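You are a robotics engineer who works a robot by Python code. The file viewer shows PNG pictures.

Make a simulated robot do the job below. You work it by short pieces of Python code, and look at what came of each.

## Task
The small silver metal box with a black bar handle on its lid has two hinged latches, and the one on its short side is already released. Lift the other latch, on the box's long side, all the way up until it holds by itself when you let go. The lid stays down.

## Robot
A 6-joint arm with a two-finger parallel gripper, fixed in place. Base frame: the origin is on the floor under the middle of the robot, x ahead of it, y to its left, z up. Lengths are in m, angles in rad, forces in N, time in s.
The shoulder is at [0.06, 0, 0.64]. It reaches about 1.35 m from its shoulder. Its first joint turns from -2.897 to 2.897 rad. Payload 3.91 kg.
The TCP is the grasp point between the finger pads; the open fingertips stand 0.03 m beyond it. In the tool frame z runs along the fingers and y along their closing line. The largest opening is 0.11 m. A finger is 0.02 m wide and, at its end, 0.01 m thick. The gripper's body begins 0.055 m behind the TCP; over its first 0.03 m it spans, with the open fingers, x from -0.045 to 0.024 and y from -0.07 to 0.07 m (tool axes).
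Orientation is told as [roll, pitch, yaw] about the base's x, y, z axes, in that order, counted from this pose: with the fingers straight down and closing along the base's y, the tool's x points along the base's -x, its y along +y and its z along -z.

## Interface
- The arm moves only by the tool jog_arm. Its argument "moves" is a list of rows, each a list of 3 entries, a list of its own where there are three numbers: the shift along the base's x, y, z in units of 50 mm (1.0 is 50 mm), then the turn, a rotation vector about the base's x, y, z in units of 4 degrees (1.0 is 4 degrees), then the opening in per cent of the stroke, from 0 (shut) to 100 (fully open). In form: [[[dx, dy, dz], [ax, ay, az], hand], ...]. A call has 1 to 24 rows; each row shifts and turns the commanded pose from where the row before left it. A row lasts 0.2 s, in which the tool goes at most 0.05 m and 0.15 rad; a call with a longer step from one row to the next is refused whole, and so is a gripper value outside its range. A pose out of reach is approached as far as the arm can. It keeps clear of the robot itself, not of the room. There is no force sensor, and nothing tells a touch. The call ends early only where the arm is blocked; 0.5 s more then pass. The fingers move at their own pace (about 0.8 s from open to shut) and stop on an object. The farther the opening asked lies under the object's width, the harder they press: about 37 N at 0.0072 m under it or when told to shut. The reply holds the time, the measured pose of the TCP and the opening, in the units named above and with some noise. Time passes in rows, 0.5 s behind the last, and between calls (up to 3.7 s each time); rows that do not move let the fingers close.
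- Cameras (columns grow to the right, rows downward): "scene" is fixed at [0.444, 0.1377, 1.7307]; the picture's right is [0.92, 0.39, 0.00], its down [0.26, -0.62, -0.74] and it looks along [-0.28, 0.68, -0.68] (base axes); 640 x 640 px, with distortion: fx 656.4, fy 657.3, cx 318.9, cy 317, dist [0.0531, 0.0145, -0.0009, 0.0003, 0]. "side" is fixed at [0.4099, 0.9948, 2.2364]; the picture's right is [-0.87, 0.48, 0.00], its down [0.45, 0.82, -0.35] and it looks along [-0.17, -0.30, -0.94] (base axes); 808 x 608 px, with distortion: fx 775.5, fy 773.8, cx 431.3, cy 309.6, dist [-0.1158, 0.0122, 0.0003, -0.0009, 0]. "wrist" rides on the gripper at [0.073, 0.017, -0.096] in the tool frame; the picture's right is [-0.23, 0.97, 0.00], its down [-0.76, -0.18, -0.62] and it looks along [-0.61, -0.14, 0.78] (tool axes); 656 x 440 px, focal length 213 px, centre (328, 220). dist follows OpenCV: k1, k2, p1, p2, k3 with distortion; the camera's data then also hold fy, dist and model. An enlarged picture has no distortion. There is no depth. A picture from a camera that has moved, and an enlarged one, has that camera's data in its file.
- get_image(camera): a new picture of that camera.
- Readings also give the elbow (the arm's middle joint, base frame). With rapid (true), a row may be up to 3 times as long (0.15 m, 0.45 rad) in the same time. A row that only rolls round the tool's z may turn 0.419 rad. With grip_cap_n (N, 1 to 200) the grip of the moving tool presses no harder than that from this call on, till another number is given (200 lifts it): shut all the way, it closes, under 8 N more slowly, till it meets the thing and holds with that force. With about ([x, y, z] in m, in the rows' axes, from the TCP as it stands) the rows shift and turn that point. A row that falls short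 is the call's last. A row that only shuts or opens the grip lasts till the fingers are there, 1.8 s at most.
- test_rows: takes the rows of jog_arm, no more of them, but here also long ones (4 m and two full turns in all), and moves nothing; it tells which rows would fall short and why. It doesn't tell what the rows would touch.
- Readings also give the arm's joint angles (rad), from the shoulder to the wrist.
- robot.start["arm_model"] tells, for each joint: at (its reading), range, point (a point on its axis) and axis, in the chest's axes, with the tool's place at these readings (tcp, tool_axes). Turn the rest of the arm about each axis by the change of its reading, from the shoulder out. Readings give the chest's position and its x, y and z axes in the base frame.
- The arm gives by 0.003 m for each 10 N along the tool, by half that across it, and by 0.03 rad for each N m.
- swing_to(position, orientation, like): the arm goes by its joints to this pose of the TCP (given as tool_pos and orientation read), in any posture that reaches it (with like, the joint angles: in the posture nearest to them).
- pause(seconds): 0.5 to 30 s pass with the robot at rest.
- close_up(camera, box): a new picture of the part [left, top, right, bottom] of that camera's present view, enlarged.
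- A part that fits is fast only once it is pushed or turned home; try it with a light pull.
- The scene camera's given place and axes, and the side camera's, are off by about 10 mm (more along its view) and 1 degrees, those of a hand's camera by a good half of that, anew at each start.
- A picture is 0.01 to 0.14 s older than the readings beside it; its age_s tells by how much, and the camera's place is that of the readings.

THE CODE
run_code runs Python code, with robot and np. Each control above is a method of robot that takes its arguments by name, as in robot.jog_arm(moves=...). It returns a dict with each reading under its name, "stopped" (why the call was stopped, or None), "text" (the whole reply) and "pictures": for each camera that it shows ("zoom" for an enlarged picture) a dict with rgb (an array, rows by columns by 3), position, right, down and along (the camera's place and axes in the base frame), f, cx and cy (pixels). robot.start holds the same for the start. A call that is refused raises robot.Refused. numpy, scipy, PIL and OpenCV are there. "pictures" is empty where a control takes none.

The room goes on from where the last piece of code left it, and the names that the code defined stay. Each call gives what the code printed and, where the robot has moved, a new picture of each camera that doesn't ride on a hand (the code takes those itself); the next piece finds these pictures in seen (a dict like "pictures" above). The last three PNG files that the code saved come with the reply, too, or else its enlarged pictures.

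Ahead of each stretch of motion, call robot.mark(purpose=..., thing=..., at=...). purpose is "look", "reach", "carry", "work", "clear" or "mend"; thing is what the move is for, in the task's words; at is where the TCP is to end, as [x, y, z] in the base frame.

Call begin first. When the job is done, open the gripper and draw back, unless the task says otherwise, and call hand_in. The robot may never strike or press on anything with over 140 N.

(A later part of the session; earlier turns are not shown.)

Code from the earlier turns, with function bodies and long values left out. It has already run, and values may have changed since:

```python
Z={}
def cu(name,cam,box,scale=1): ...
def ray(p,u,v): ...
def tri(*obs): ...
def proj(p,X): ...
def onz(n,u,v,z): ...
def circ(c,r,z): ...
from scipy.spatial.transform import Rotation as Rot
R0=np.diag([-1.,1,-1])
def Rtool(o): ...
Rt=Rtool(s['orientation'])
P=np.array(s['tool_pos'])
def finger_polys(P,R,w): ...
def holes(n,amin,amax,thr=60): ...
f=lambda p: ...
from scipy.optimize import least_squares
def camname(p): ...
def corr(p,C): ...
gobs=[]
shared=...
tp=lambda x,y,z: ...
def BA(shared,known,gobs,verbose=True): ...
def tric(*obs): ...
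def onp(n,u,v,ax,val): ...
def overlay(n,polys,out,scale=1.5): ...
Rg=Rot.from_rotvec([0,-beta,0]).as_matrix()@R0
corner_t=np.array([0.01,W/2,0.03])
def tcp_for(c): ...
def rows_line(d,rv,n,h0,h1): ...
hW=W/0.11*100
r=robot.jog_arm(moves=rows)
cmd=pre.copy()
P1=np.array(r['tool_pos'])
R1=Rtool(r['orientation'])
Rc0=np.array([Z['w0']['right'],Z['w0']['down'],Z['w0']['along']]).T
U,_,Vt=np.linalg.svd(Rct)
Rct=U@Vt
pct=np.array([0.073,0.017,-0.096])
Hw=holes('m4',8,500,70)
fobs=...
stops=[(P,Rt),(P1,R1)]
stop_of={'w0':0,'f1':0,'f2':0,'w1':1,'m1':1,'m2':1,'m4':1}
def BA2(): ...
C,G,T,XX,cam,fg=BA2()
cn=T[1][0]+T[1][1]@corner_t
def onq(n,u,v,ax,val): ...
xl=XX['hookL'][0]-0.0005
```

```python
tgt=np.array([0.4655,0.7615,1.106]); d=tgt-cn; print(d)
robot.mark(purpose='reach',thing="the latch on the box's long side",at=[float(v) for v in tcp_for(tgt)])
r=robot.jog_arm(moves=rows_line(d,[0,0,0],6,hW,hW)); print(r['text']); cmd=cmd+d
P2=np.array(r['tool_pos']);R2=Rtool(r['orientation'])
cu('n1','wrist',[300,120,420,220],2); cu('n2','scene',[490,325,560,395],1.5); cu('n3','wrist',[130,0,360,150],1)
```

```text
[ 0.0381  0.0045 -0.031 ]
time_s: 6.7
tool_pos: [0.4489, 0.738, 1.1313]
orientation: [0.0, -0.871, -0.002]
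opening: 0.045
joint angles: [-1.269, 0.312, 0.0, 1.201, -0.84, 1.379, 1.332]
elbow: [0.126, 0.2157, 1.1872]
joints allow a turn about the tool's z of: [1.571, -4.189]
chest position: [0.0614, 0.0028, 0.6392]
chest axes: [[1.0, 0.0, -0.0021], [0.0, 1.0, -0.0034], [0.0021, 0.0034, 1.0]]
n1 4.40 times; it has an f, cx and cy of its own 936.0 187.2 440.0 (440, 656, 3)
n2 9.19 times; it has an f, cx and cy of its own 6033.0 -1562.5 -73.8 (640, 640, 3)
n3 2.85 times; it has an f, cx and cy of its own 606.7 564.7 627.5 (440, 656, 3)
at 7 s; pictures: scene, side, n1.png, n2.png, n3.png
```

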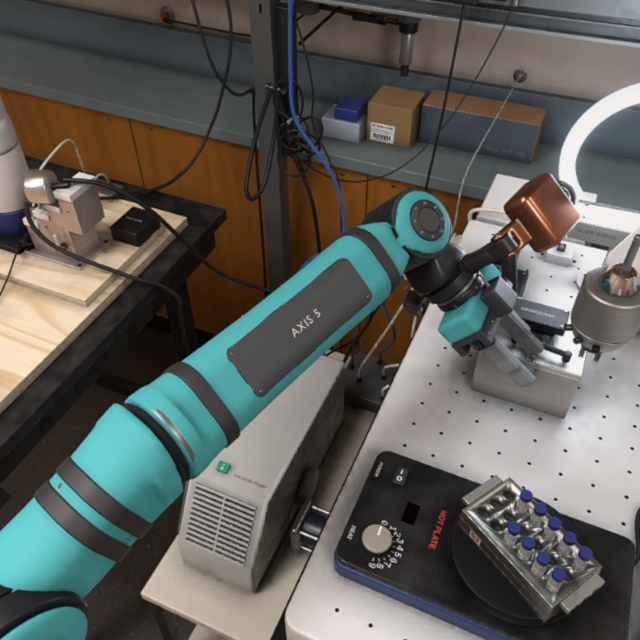

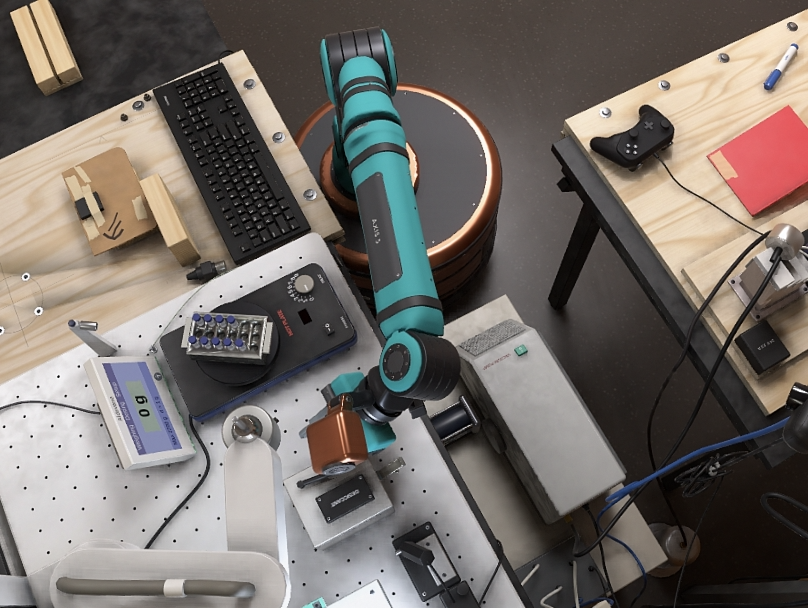

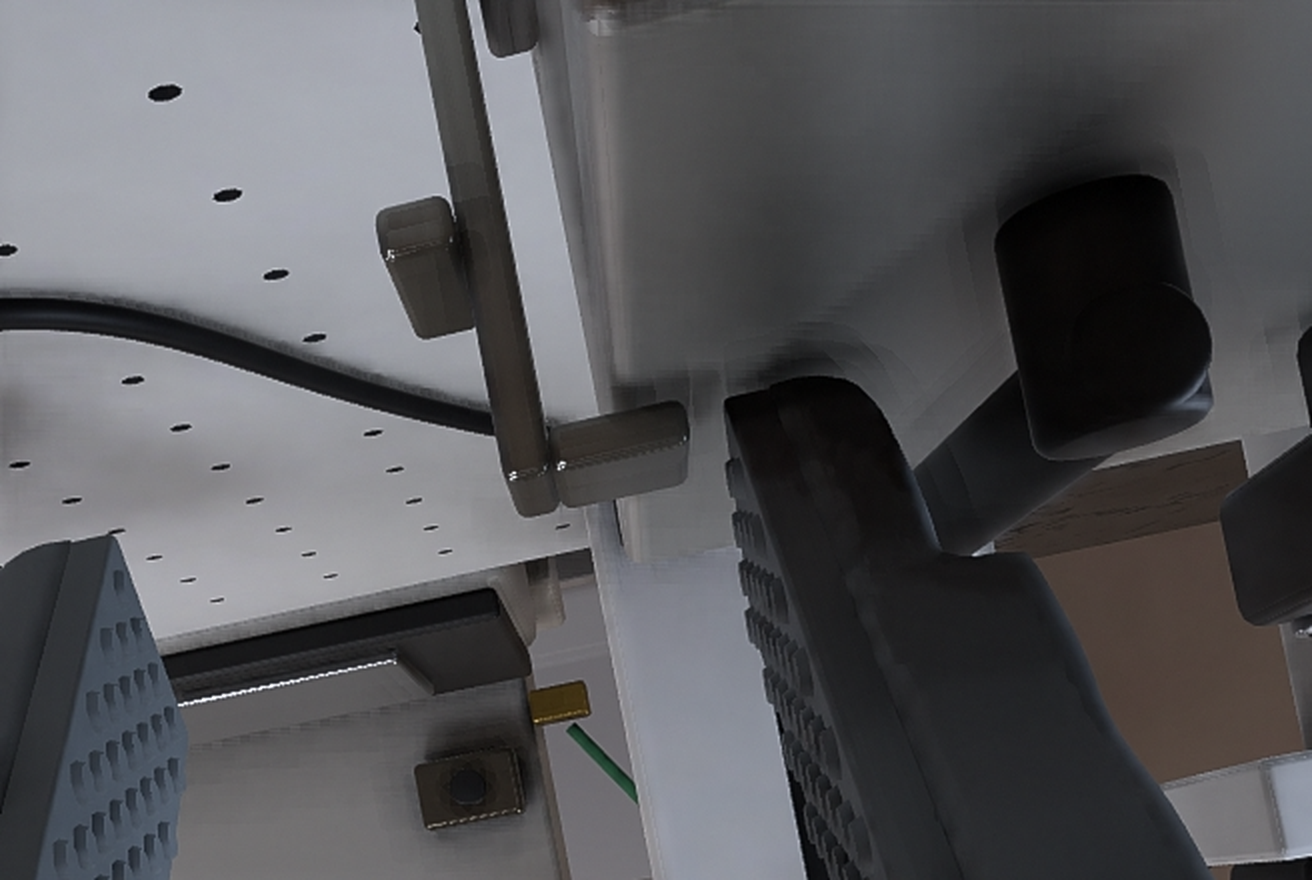

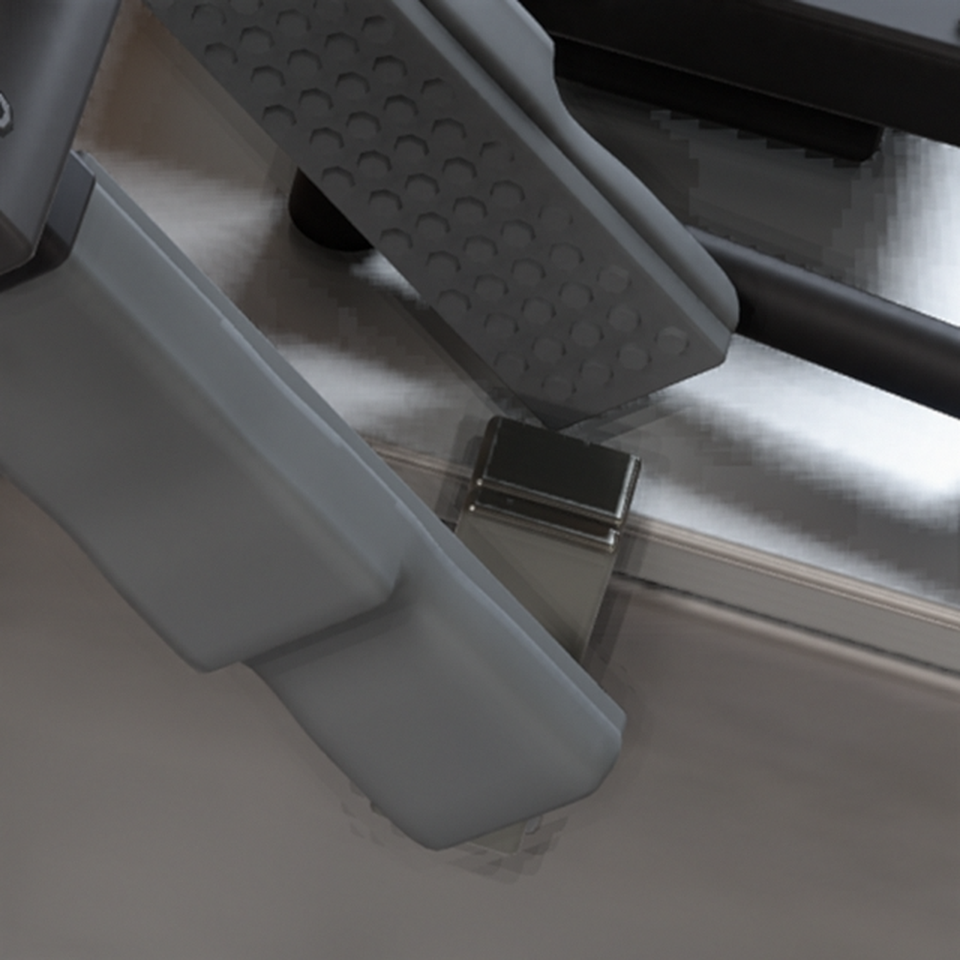

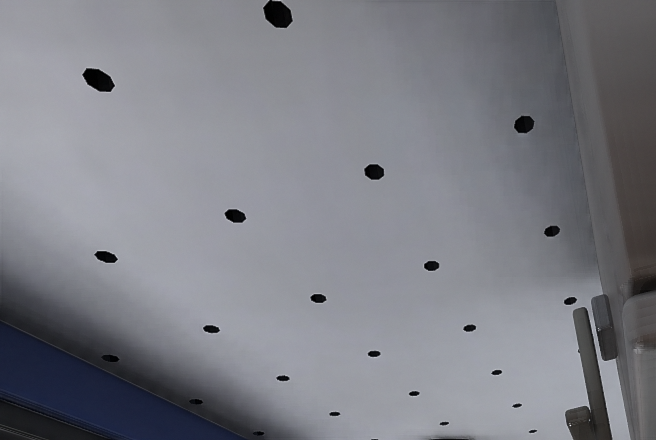

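```python
def wcam(n,Pp,R):
    p=dict(Z[n]); p['position']=Pp+R@pct; p['right'],p['down'],p['along']=(R@Rct).T; return corr(p,C)
def locate(n,Pp,R):
    H=holes(n,8,900,70); p=wcam(n,Pp,R); ob=[]; c,s_=np.cos(G[3]),np.sin(G[3])
    for u,v in H:
        o,d=ray(p,u,v); w=o+d*(G[2]-o[2])/d[2]; i,j=(w[0]-G[0])/G[4],(w[1]-G[1])/G[4]
        if abs(i-round(i))<.3 and abs(j-round(j))<.3:
            i,j=round(i),round(j); ob.append((u,v,[G[0]+G[4]*(c*i-s_*j),G[1]+G[4]*(s_*i+c*j),G[2]]))
    def res(x):
        q=wcam(n,Pp+x[:3],Rot.from_rotvec(x[3:]).as_matrix()@R)
        return np.concatenate([x/np.array([.001]*3+[.003]*3)]+[(proj(q,X)-[u,v])/0.3 for u,v,X in ob])
    o=least_squares(res,np.zeros(6),loss='soft_l1',x_scale=0.001); print(len(ob),'holes',o.x,o.fun[6:].std())
    return Pp+o.x[:3],Rot.from_rotvec(o.x[3:]).as_matrix()@R
P2,R2=locate('n3',P2,R2); cn=P2+R2@corner_t; print('corner',cn)
def onw(n,Pp,R,u,v,x):
    o,d=ray(wcam(n,Pp,R),u,v);return o+d*(x-o[0])/d[0]
for k,(u,v,x) in {'hook bottom inner':(685,400,.459),'hook top inner':(689,438,.459),'pad corner':(725,398,cn[0]),'finger back corner':(830,376,cn[0]),'lid FL':(598,22,.4039),'post base':(1085,185,.4375)}.items(): print(k,onw('n1',P2,R2,u/2,v/2,x))
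yh,zh=0.7485,1.070
def rot(p,a): a=np.radians(a); return np.array([yh+(p[0]-yh)*np.cos(a)-(p[1]-zh)*np.sin(a),zh+(p[0]-yh)*np.sin(a)+(p[1]-zh)*np.cos(a)])
for a in range(0,91,10): print(a,rot((0.7592,1.1064),a),rot((0.7592,1.1092),a),rot((0.749,1.1064),a))
```

```text
7 holes [-0.0004  0.0009  0.0008  0.0004 -0.0004  0.0004] 0.19406938007523186
corner [0.465  0.7614 1.1051]
hook bottom inner [0.459  0.7592 1.1064]
hook top inner [0.459  0.7589 1.1091]
pad corner [0.465  0.7624 1.1054]
finger back corner [0.465  0.77   1.1054]
lid FL [0.4039 0.7551 1.1045]
post base [0.4375 0.7821 1.1049]
0 [0.7592 1.1064] [0.7592 1.1092] [0.749  1.1064]
10 [0.7527 1.1077] [0.7522 1.1105] [0.7427 1.1059]
20 [0.7461 1.1079] [0.7451 1.1105] [0.7365 1.1044]
30 [0.7396 1.1069] [0.7382 1.1093] [0.7307 1.1018]
40 [0.7333 1.1048] [0.7315 1.1069] [0.7255 1.0982]
50 [0.7275 1.1016] [0.7253 1.1034] [0.7209 1.0938]
60 [0.7223 1.0975] [0.7199 1.0989] [0.7172 1.0886]
70 [0.718  1.0925] [0.7153 1.0935] [0.7145 1.0829]
80 [0.7145 1.0869] [0.7118 1.0873] [0.7127 1.0768]
90 [0.7121 1.0807] [0.7093 1.0807] [0.7121 1.0705]
at 7 s; pictures: none, as the robot has not moved
```

```python
def rows_path(start,wps,h=None):
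    out=[];p=np.array(start)
    for w in wps:
        w=np.array(w); out.append([[float(v) for v in (w-p)/0.05],[0,0,0],hW if h is None else h]); p=w
    return out
x=cn[0]
wps=[(x,0.7598,1.1058),(x,0.7575,1.1060),(x,0.7548,1.1060),(x,0.7518,1.1060),(x,0.7488,1.1060),(x,0.7461,1.1058)]
robot.mark(purpose='work',thing="the latch on the box's long side",at=[float(v) for v in tcp_for((x,0.717,1.0875))])
r=robot.jog_arm(moves=rows_path(cn,wps)); print(r['text']); ccmd=np.array(wps[-1])
P3=np.array(r['tool_pos']);R3=Rtool(r['orientation'])
cu('q3','wrist',[130,0,360,150],1); cu('q2','scene',[440,270,610,440],1); cu('q1','wrist',[290,90,440,220],2)
P3,R3=locate('q3',P3,R3); print(P3+R3@corner_t)
```

```text
time_s: 8.4
tool_pos: [0.4497, 0.7225, 1.1327]
orientation: [0.005, -0.872, -0.003]
opening: 0.0452
joint angles: [-1.262, 0.283, 0.0, 1.239, -0.84, 1.365, 1.335]
elbow: [0.1241, 0.1999, 1.1996]
joints allow a turn about the tool's z of: [1.571, -4.189]
chest position: [0.0614, 0.0028, 0.6392]
chest axes: [[1.0, 0.0, -0.0021], [0.0, 1.0, -0.0035], [0.0021, 0.0035, 1.0]]
q3 2.85 times; it has an f, cx and cy of its own 606.7 564.7 627.5 (440, 656, 3)
q2 3.78 times; it has an f, cx and cy of its own 2482.3 -452.7 176.9 (640, 640, 3)
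q1 3.39 times; it has an f, cx and cy of its own 720.0 202.8 440.0 (440, 656, 3)
7 holes [-0.0003  0.0007  0.0005 -0.0004  0.0005 -0.0024] 0.36413408256225344
[0.466  0.7457 1.1063]
at 8 s; pictures: scene, side, q3.png, q2.png, q1.png
```

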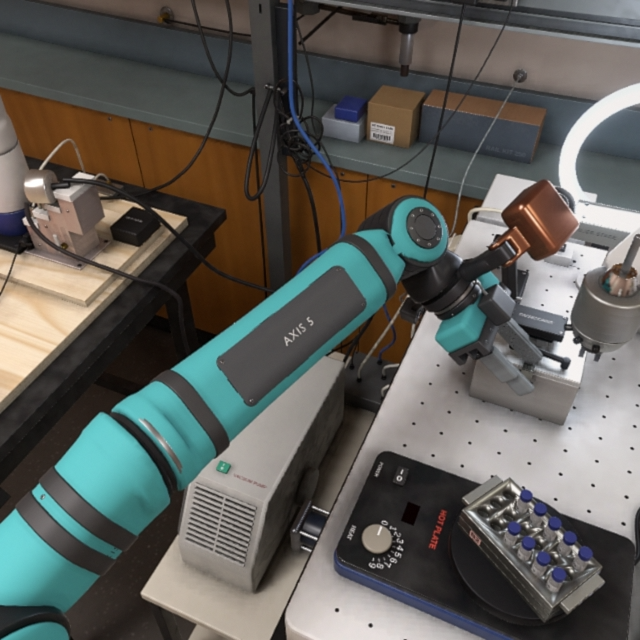

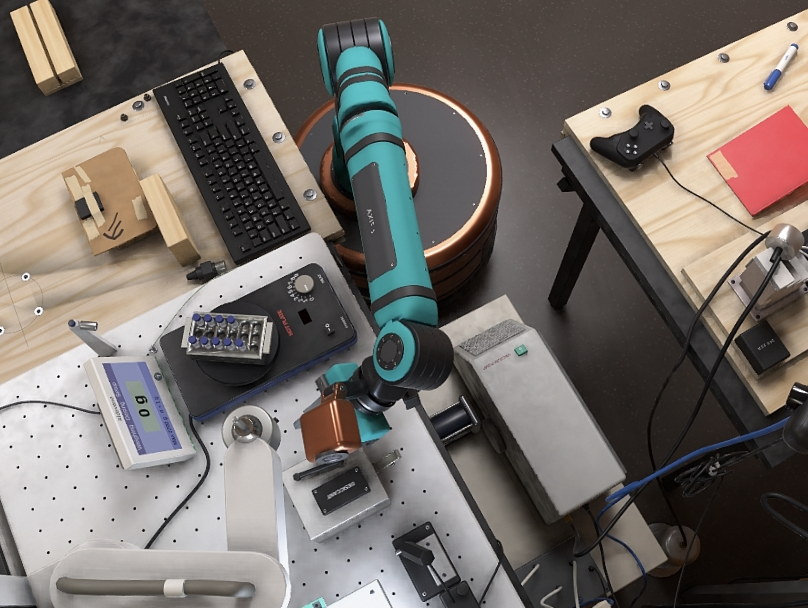

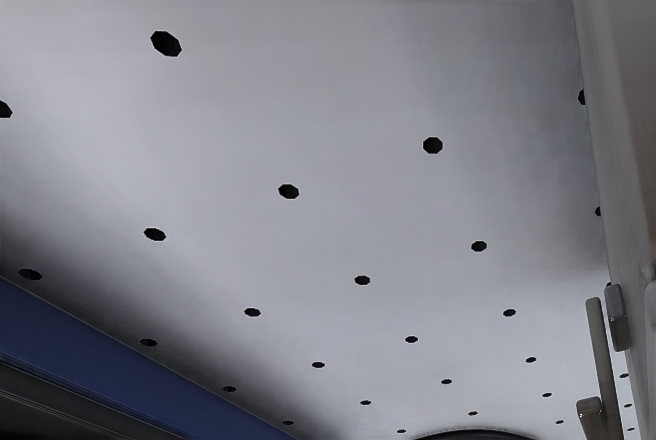

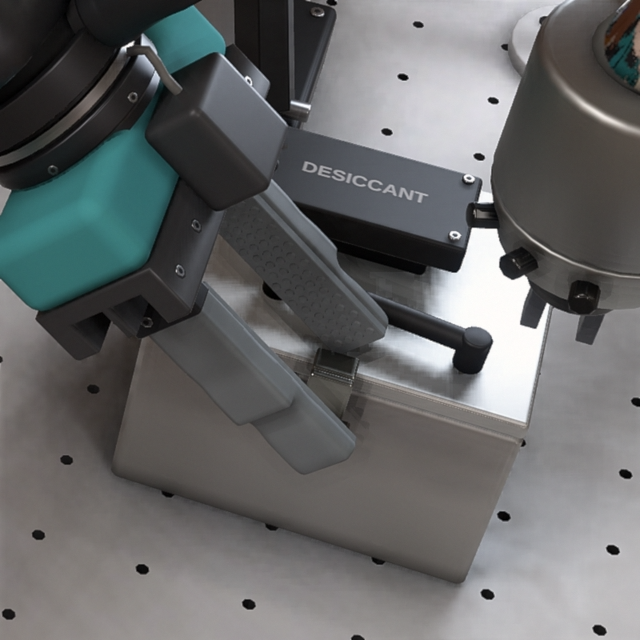

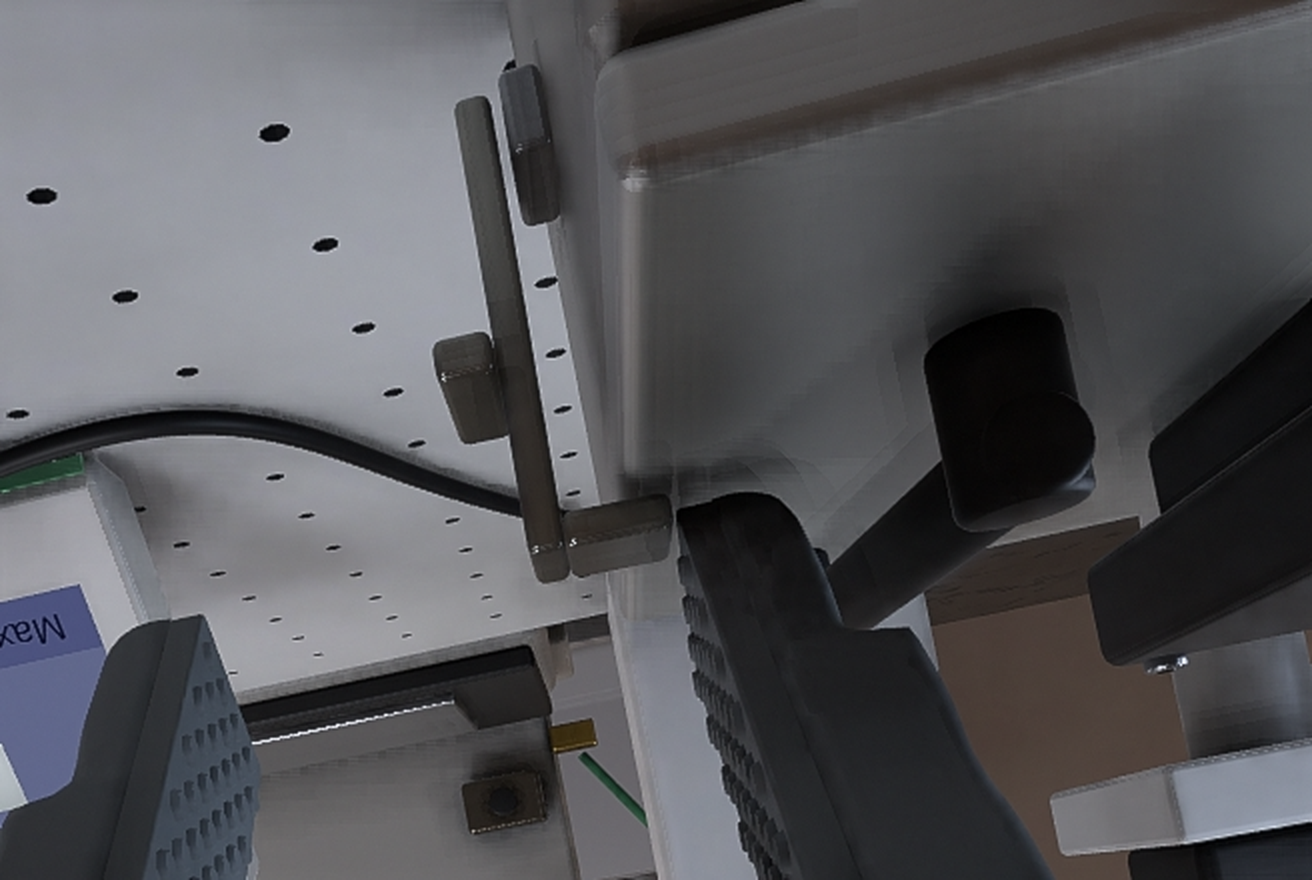

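```python
for k,(u,v,xx) in {'hook bottom inner':(668,494,.459),'hook top inner':(671,524,.459),'plate top outer':(529,552,.459),'plate bottom outer':(455,103,.459),'lid FL':(630,181,.4039)}.items(): print(k,onw('q1',P3,R3,u/2,v/2,xx))
print('box bottom',onp('a',121,448,2,G[2]),onp('a',468,558,2,G[2]),'->',onp('q2',113,472,2,G[2]),onp('q2',462,582,2,G[2]))
cu('u1','scene',[430,160,610,340],1.5); cu('u2','side',[260,350,420,480],1.5)
```

```text
hook bottom inner [0.459  0.7457 1.1068]
hook top inner [0.459  0.7455 1.1096]
plate top outer [0.459  0.7325 1.1092]
plate bottom outer [0.459  0.7336 1.0667]
lid FL [0.4039 0.7424 1.1048]
box bottom [0.4043 0.7559 1.019 ] [0.5286 0.7559 1.019 ] -> [0.4045 0.7437 1.019 ] [0.5284 0.7444 1.019 ]
u1 3.58 times; it has an f, cx and cy of its own 2348.9 -392.9 557.9 (640, 640, 3)
u2 4.61 times; it has an f, cx and cy of its own 3576.1 829.2 -186.7 (609, 808, 3)
at 8 s; pictures: u1.png, u2.png
```

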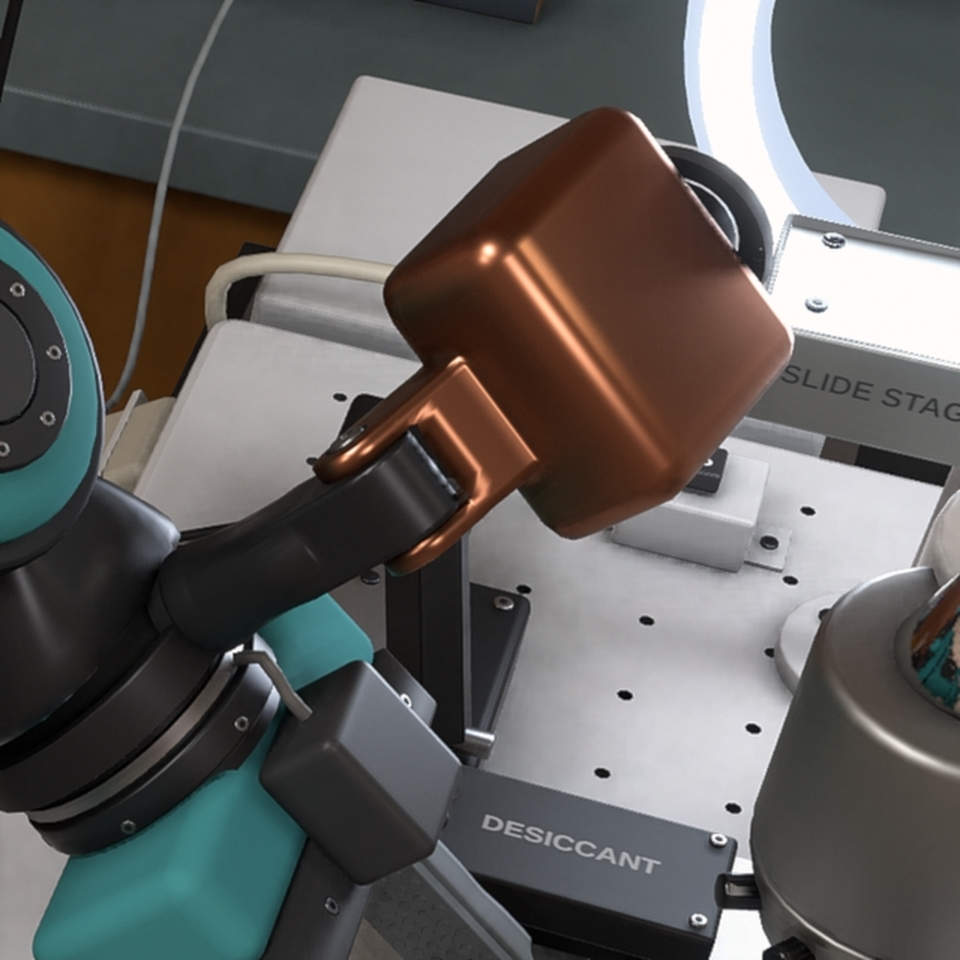

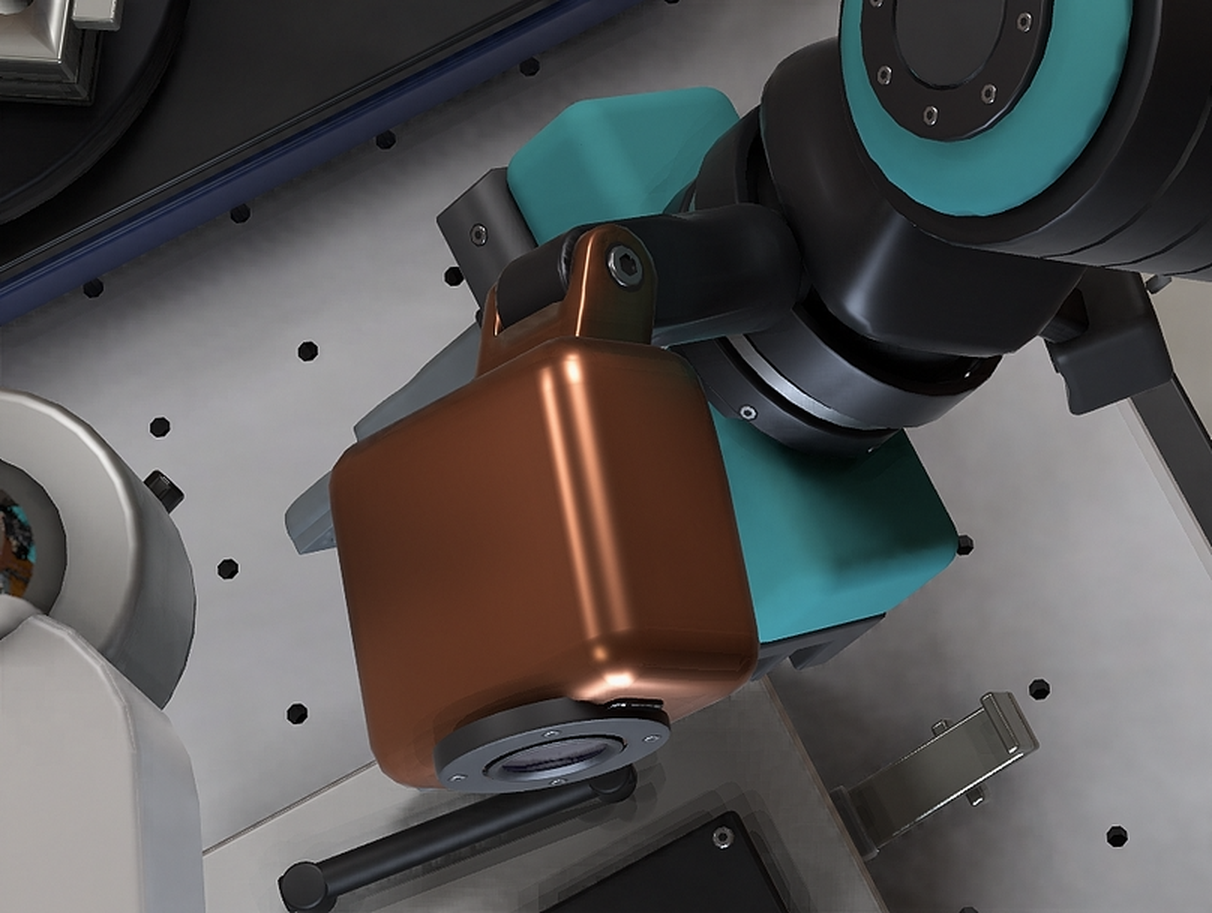

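```python
for o in [(('u1',792/1.5,342/1.5),('u2',378/1.5,765/1.5)),(('u1',678/1.5,485/1.5),('u2',333/1.5,470/1.5)),(('u1',490/1.5,250/1.5),('u2',572/1.5,360/1.5)),(('u1',620/1.5,110/1.5),('u2',610/1.5,670/1.5))]:
    xx,e=tric(*o); print(xx,R3.T@(xx-P3),e)
print('hp corner',tric(('o3',622,378),('o2',209,254)),'switch',tric(('s1',77,603),('o2',465,89)))
print('hp rear edge',onp('o2',512,108,2,1.048),onp('o2',215,257,2,1.048))
print('rack',[onp('o2',u,v,2,1.112) for u,v in [(347,151),(356,138),(359,80),(349,66),(199,140)]])
import itertools
def boxpts(xs,ys,zs,n=5): return np.array(list(itertools.product(np.linspace(*xs,n),np.linspace(*ys,n),np.linspace(*zs,n))))
parts={'body':boxpts((-.024,.024),(-.07,.07),(-.11,-.055),7),'blk':boxpts((-.045,-.02),(-.02,.02),(-.09,-.055)),'cam':boxpts((.06,.10),(0,.04),(-.125,-.085)),
'wrist':boxpts((-.05,.05),(-.05,.05),(-.26,-.11))}
e1=np.array([-.38,.925,0]);e2=np.array([-.925,-.38,0])
parts['copper']=np.array([np.array([-.124,.010,0])+a*e1+b*e2+[0,0,z] for a in np.linspace(-.005,.075,6) for b in np.linspace(-.05,.003,5) for z in np.linspace(-.16,-.085,5)])
def dcyl(p,c,r,z0,z1):
    a=np.hypot(p[:,0]-c[0],p[:,1]-c[1])-r;b=np.maximum(z0-p[:,2],p[:,2]-z1);return np.where((a<0)&(b<0),np.maximum(a,b),np.hypot(np.maximum(a,0),np.maximum(b,0)))
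def dbox(p,lo,hi):
    q=np.maximum(np.array(lo)-p,p-np.array(hi));return np.linalg.norm(np.maximum(q,0),axis=1)+np.minimum(q.max(1),0)
def clear(Pp,R):
    out={}
    for k,v in parts.items():
        p=Pp+v@R.T
        ds={'head':np.minimum.reduce([dcyl(p,(.5216,.7146),.032,1.21,1.31),dcyl(p,(.5216,.7146),.04,1.212,1.228),dcyl(p,(.5216,.7146),.018,1.15,1.35)]).min(),
        'link':min(dcyl(p,(.5216+.47*t,.7146+.88*t),.031,1.24,1.33).min() for t in (.03,.06,.09,.12)),
        'hot':dbox(p,(.33,.44,1),(.62,.592,1.058)).min(),'rack':dbox(p,(.435,.45,1),(.585,.58,1.135)).min(),'table':p[:,2].min()-1.019}
        m=min(ds,key=ds.get); out[k]=(m,round(ds[m]*1000))
    return out
Ppin=np.array([0.466,0.7525,1.1054])-Rg@np.array([.01,0,.03]); hinge=np.array([0.466,yh,zh])
for g in (0,10,20,30,40,50,55,60,65,72):
    Rx=Rot.from_rotvec([np.radians(g),0,0]).as_matrix(); print(g,clear(hinge+Rx@(Ppin-hinge),Rx@Rg))
```

```text
[0.4703 0.786  1.2962] [-0.138   0.0633 -0.0888] [0.2, 0.2]
[0.4563 0.7341 1.2925] [-0.1263  0.0114 -0.0973] [0.6, 0.6]
[0.4101 0.7459 1.3275] [-0.1233  0.0232 -0.1551] [0.5, 0.5]
[0.4262 0.7981 1.3326] [-0.1374  0.0754 -0.1461] [1.1, 1.1]
hp corner (array([0.6162, 0.5873, 1.0545]), [0.9, 0.9]) switch (array([0.3647, 0.5602, 1.0617]), [0.7, 0.7])
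hp rear edge [0.335  0.5904 1.048 ] [0.613  0.5899 1.048 ]
rack [array([0.4739, 0.5813, 1.112 ]), array([0.4629, 0.5747, 1.112 ]), array([0.44  , 0.5298, 1.112 ]), array([0.4423, 0.5146, 1.112 ]), array([0.5766, 0.5152, 1.112 ])]
0 {'body': ('head', 65), 'blk': ('head', 48), 'cam': ('table', 91), 'wrist': ('head', 86), 'copper': ('head', 39)}
10 {'body': ('head', 66), 'blk': ('head', 47), 'cam': ('table', 91), 'wrist': ('head', 85), 'copper': ('head', 24)}
20 {'body': ('head', 65), 'blk': ('head', 47), 'cam': ('table', 90), 'wrist': ('head', 85), 'copper': ('head', 13)}
30 {'body': ('rack', 54), 'blk': ('head', 49), 'cam': ('table', 88), 'wrist': ('rack', 83), 'copper': ('head', 9)}
40 {'body': ('rack', 44), 'blk': ('head', 57), 'cam': ('table', 85), 'wrist': ('rack', 57), 'copper': ('head', 32)}
50 {'body': ('rack', 38), 'blk': ('rack', 51), 'cam': ('table', 80), 'wrist': ('rack', 40), 'copper': ('head', 55)}
55 {'body': ('hot', 34), 'blk': ('rack', 42), 'cam': ('table', 77), 'wrist': ('rack', 38), 'copper': ('rack', 63)}
60 {'body': ('hot', 23), 'blk': ('rack', 37), 'cam': ('table', 75), 'wrist': ('rack', 38), 'copper': ('rack', 48)}
65 {'body': ('hot', 11), 'blk': ('rack', 33), 'cam': ('table', 72), 'wrist': ('hot', 31), 'copper': ('rack', 32)}
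72 {'body': ('hot', -4), 'blk': ('rack', 29), 'cam': ('table', 67), 'wrist': ('hot', 15), 'copper': ('rack', 9)}
at 8 s; pictures: none, as the robot has not moved
```

```python
Rg2=Rot.from_rotvec([0,-np.radians(55),0]).as_matrix()@R0
Ppin=np.array([0.4655,0.7525,1.1054])-Rg2@np.array([.01,0,.03])
for g in (0,10,20,25,30,40,50,55,60,65,72):
    Rx=Rot.from_rotvec([np.radians(g),0,0]).as_matrix(); print(g,clear(hinge+Rx@(Ppin-hinge),Rx@Rg2))
print(Ppin,P3)
def rows_arc(Pp,hinge,angs,h):
    out=[];p=np.array(Pp);a0=0
    for a in angs:
        q=hinge+Rot.from_rotvec([np.radians(a),0,0]).as_matrix()@(Pp-hinge); out.append([[float(v) for v in (q-p)/0.05],[float((a-a0)/4),0,0],h]);p=q;a0=a
    return out
print(robot.test_rows(moves=[[[float(v) for v in (Ppin-P3)/0.05],[0,-1.25,0],0]]+rows_arc(Ppin,hinge,np.arange(6,73,6),0))['text'])
```

```text
0 {'body': ('head', 73), 'blk': ('head', 57), 'cam': ('table', 79), 'wrist': ('head', 97), 'copper': ('head', 52)}
10 {'body': ('head', 75), 'blk': ('head', 57), 'cam': ('table', 79), 'wrist': ('head', 97), 'copper': ('head', 40)}
20 {'body': ('rack', 73), 'blk': ('head', 56), 'cam': ('table', 78), 'wrist': ('head', 97), 'copper': ('head', 30)}
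25 {'body': ('rack', 65), 'blk': ('head', 56), 'cam': ('table', 78), 'wrist': ('head', 97), 'copper': ('head', 26)}
30 {'body': ('rack', 59), 'blk': ('head', 58), 'cam': ('table', 77), 'wrist': ('rack', 87), 'copper': ('head', 26)}
40 {'body': ('rack', 50), 'blk': ('head', 65), 'cam': ('table', 75), 'wrist': ('rack', 65), 'copper': ('head', 45)}
50 {'body': ('hot', 44), 'blk': ('rack', 57), 'cam': ('table', 72), 'wrist': ('rack', 52), 'copper': ('head', 66)}
55 {'body': ('hot', 34), 'blk': ('rack', 50), 'cam': ('table', 70), 'wrist': ('rack', 50), 'copper': ('rack', 63)}
60 {'body': ('hot', 23), 'blk': ('rack', 46), 'cam': ('table', 68), 'wrist': ('hot', 43), 'copper': ('rack', 47)}
65 {'body': ('hot', 11), 'blk': ('rack', 42), 'cam': ('table', 66), 'wrist': ('hot', 32), 'copper': ('rack', 32)}
72 {'body': ('hot', 0), 'blk': ('rack', 38), 'cam': ('table', 63), 'wrist': ('hot', 14), 'copper': ('rack', 8)}
[0.4467 0.7525 1.1308] [0.4494 0.7232 1.1332]
every row is in reach
at 8 s; pictures: scene, side
```

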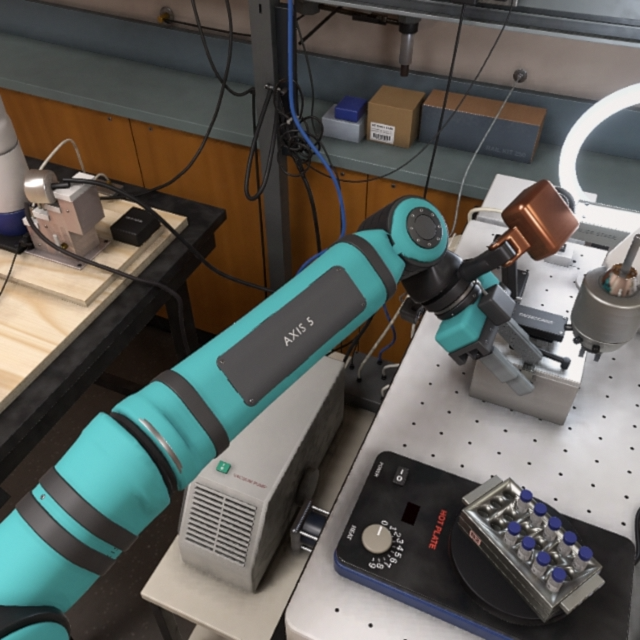

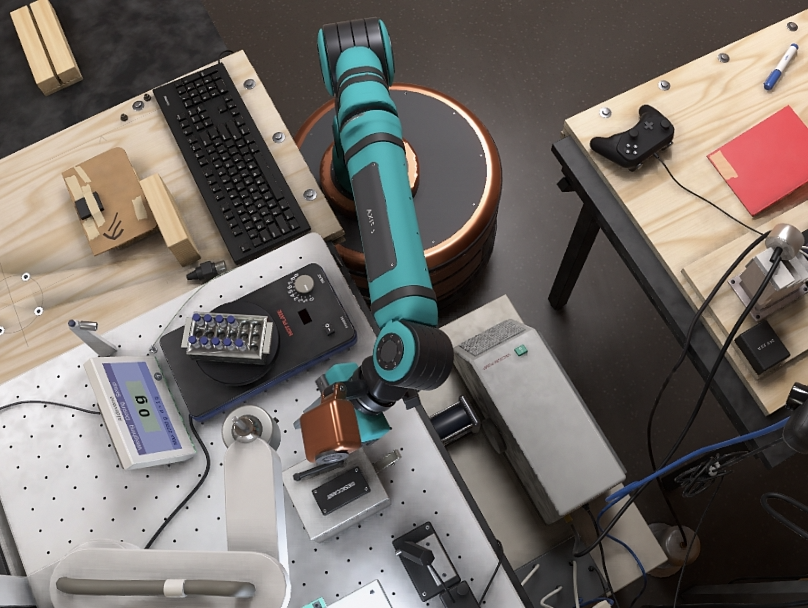

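```python
m0=P3+R3@np.array([.01,0,.03]); print(m0)
def tcp_m(m,b): return np.array(m)-Rot.from_rotvec([0,-np.radians(b),0]).as_matrix()@R0@np.array([.01,0,.03])
seq=[(0.002,0.0,50.4,45),(0.005,0.0,51.2,41),(0.0085,-0.0002,52.3,34),(0.012,-0.0004,53.5,27),(0.015,-0.0006,54.5,21),(0.0168,-0.0008,55,17)]
rows=[];p=tcp_m(m0,50);b0=50
for dy,dz,b,w in seq:
    q=tcp_m(m0+[0,dy,dz],b); rows.append([[float(v) for v in (q-p)/0.05],[0,-(b-b0)/4,0],w/110*100]); p=q;b0=b
rows.append([[0,0,0],[0,0,0],0])
for dy in (0.002,0.0042,0.0042,0.0021): rows.append([[0,dy/0.05,0],[0,0,0],0])
robot.mark(purpose='mend',thing="the latch on the box's long side",at=[float(v) for v in Ppin])
r=robot.jog_arm(moves=rows); print(r['text'])
P4=np.array(r['tool_pos']);R4=Rtool(r['orientation'])
cu('t3','wrist',[130,0,360,150],1); cu('t2','scene',[440,270,610,440],1); cu('t1','wrist',[270,90,420,220],2)
P4,R4=locate('t3',P4,R4); print(P4+R4@np.array([.01,0,.03]))
```

```text
[0.4659 0.7232 1.1063]
time_s: 11.5
tool_pos: [0.4479, 0.7524, 1.1304]
orientation: [-0.008, -0.959, 0.001]
opening: 0.0131
joint angles: [-1.29, 0.328, 0.0, 1.208, -0.937, 1.367, 1.381]
elbow: [0.125, 0.2275, 1.1837]
joints allow a turn about the tool's z of: [1.571, -4.363]
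chest position: [0.0614, 0.0027, 0.6393]
chest axes: [[1.0, 0.0, -0.002], [0.0, 1.0, -0.0032], [0.002, 0.0032, 1.0]]
t3 2.85 times; it has an f, cx and cy of its own 606.7 564.7 627.5 (440, 656, 3)
t2 3.78 times; it has an f, cx and cy of its own 2482.3 -452.7 176.9 (640, 640, 3)
t1 3.39 times; it has an f, cx and cy of its own 720.0 270.5 440.0 (440, 656, 3)
3 holes [-0.0012 -0.0002  0.0005 -0.0003 -0.0009 -0.0002] 0.2247795042401905
[0.4656 0.752  1.1055]
at 12 s; pictures: scene, side, t3.png, t2.png, t1.png
```

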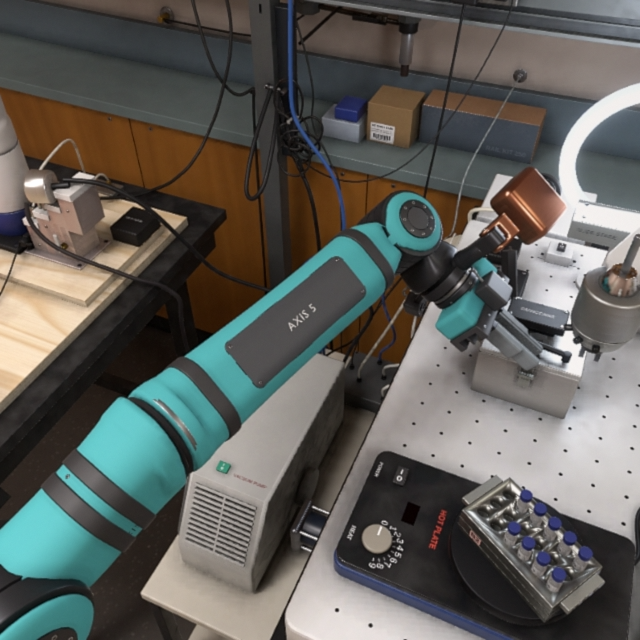

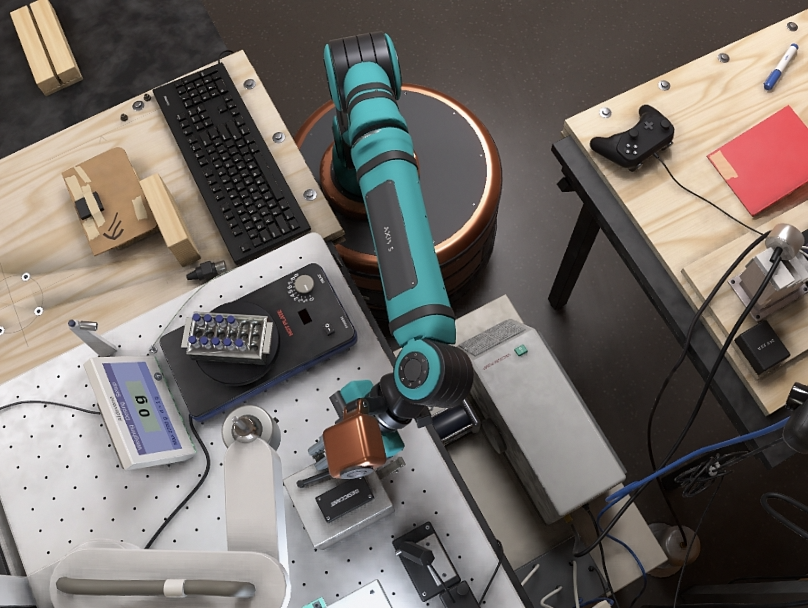

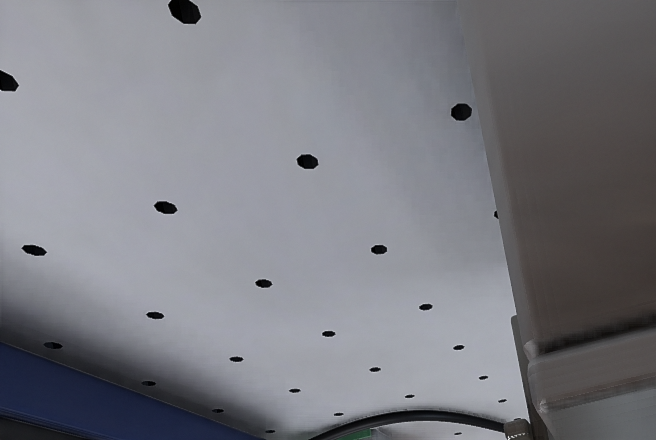

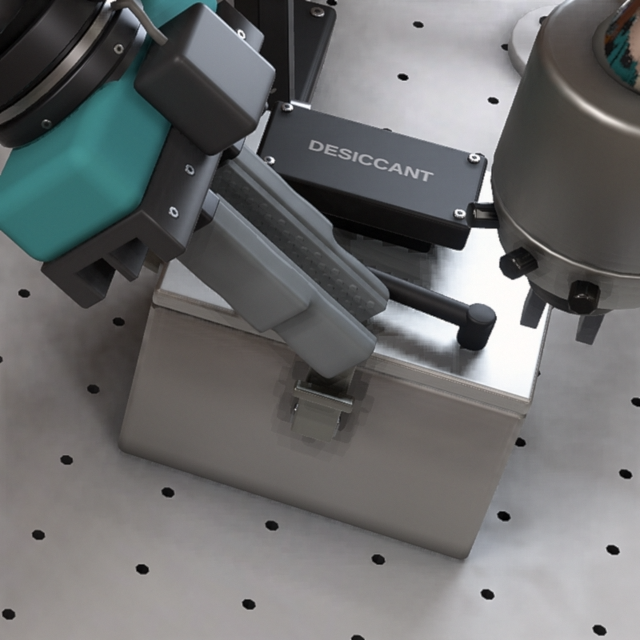

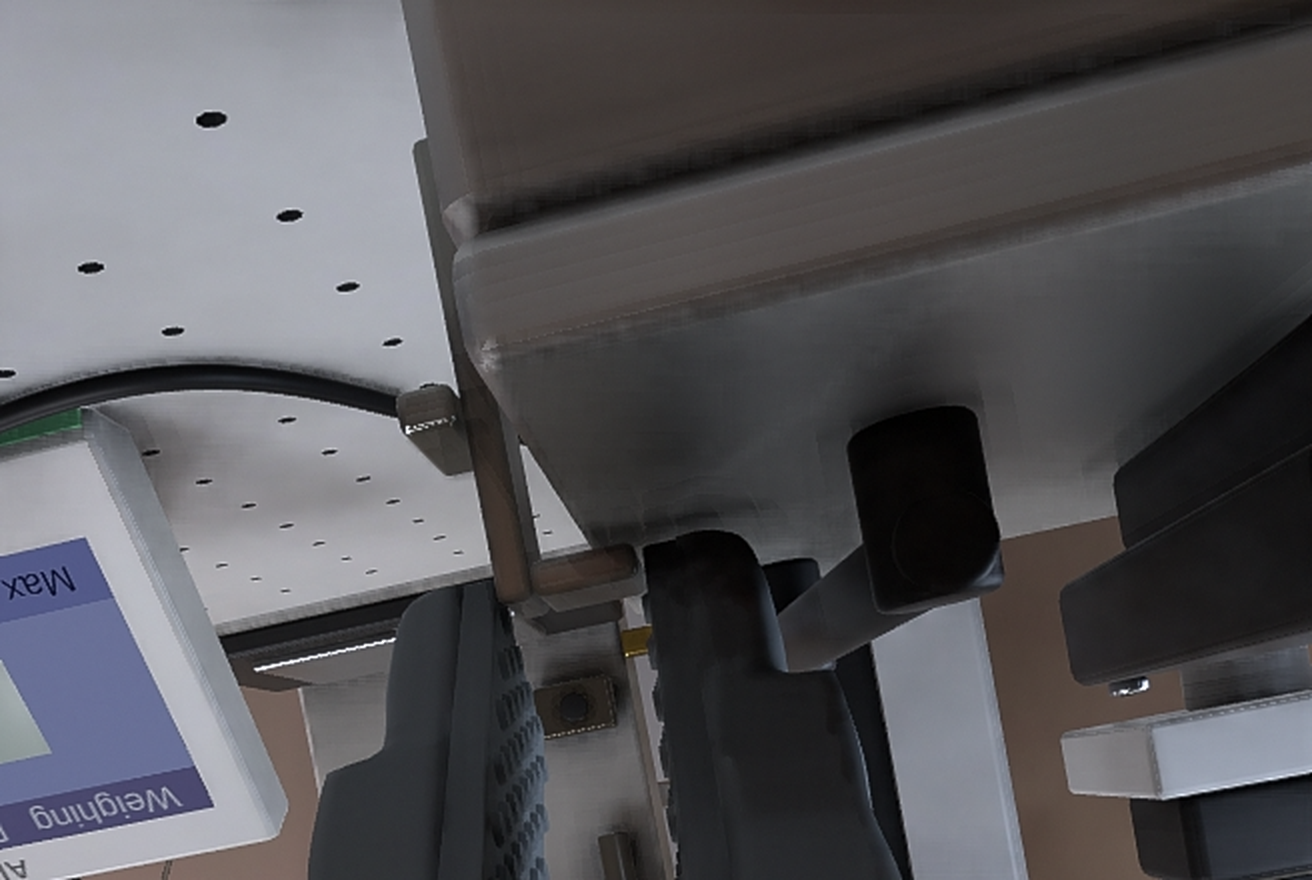

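```python
hinge=np.array([0.466,0.7495,1.069]); Pp0=P4.copy()
def arc_pt(a): return hinge+Rot.from_rotvec([np.radians(a),0,0]).as_matrix()@(Pp0-hinge)
def arc_rows(a0,angs,h,dz=0):
    out=[]
    for a in angs:
        out.append([[float(v) for v in (arc_pt(a)-arc_pt(a0)+[0,0,dz/len(angs)])/0.05],[float((a-a0)/4),0,0],h]);a0=a
    return out
robot.mark(purpose='work',thing="the latch on the box's long side",at=[float(v) for v in arc_pt(58)])
r=robot.jog_arm(moves=arc_rows(0,[1.5,4.5,8,12,15.5,18.5,20],0,-0.0004)); print(r['text'],arc_pt(20))
P5=np.array(r['tool_pos']);R5=Rtool(r['orientation'])
cu('t3','side',[260,400,420,560],1); cu('t2','scene',[440,270,610,440],1); cu('t1','wrist',[240,60,440,220],2)
```

```text
time_s: 13.4
tool_pos: [0.4459, 0.7317, 1.1297]
orientation: [0.568, -0.884, -0.456]
opening: 0.0131
joint angles: [-1.267, 0.216, 0.0, 1.381, -0.948, 1.105, 1.705]
elbow: [0.1114, 0.1657, 1.2076]
joints allow a turn about the tool's z of: [1.222, -4.712]
chest position: [0.0614, 0.0023, 0.6393]
chest axes: [[1.0, -0.0001, -0.002], [0.0001, 1.0, -0.0026], [0.002, 0.0026, 1.0]] [0.4467 0.7309 1.1281]
t3 3.70 times; it has an f, cx and cy of its own 2869.6 747.2 -335.8 (609, 808, 3)
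t2 3.78 times; it has an f, cx and cy of its own 2482.3 -452.7 176.9 (640, 640, 3)
t1 2.75 times; it has an f, cx and cy of its own 585.0 295.0 440.0 (440, 656, 3)
at 13 s; pictures: scene, side, t3.png, t2.png, t1.png
```

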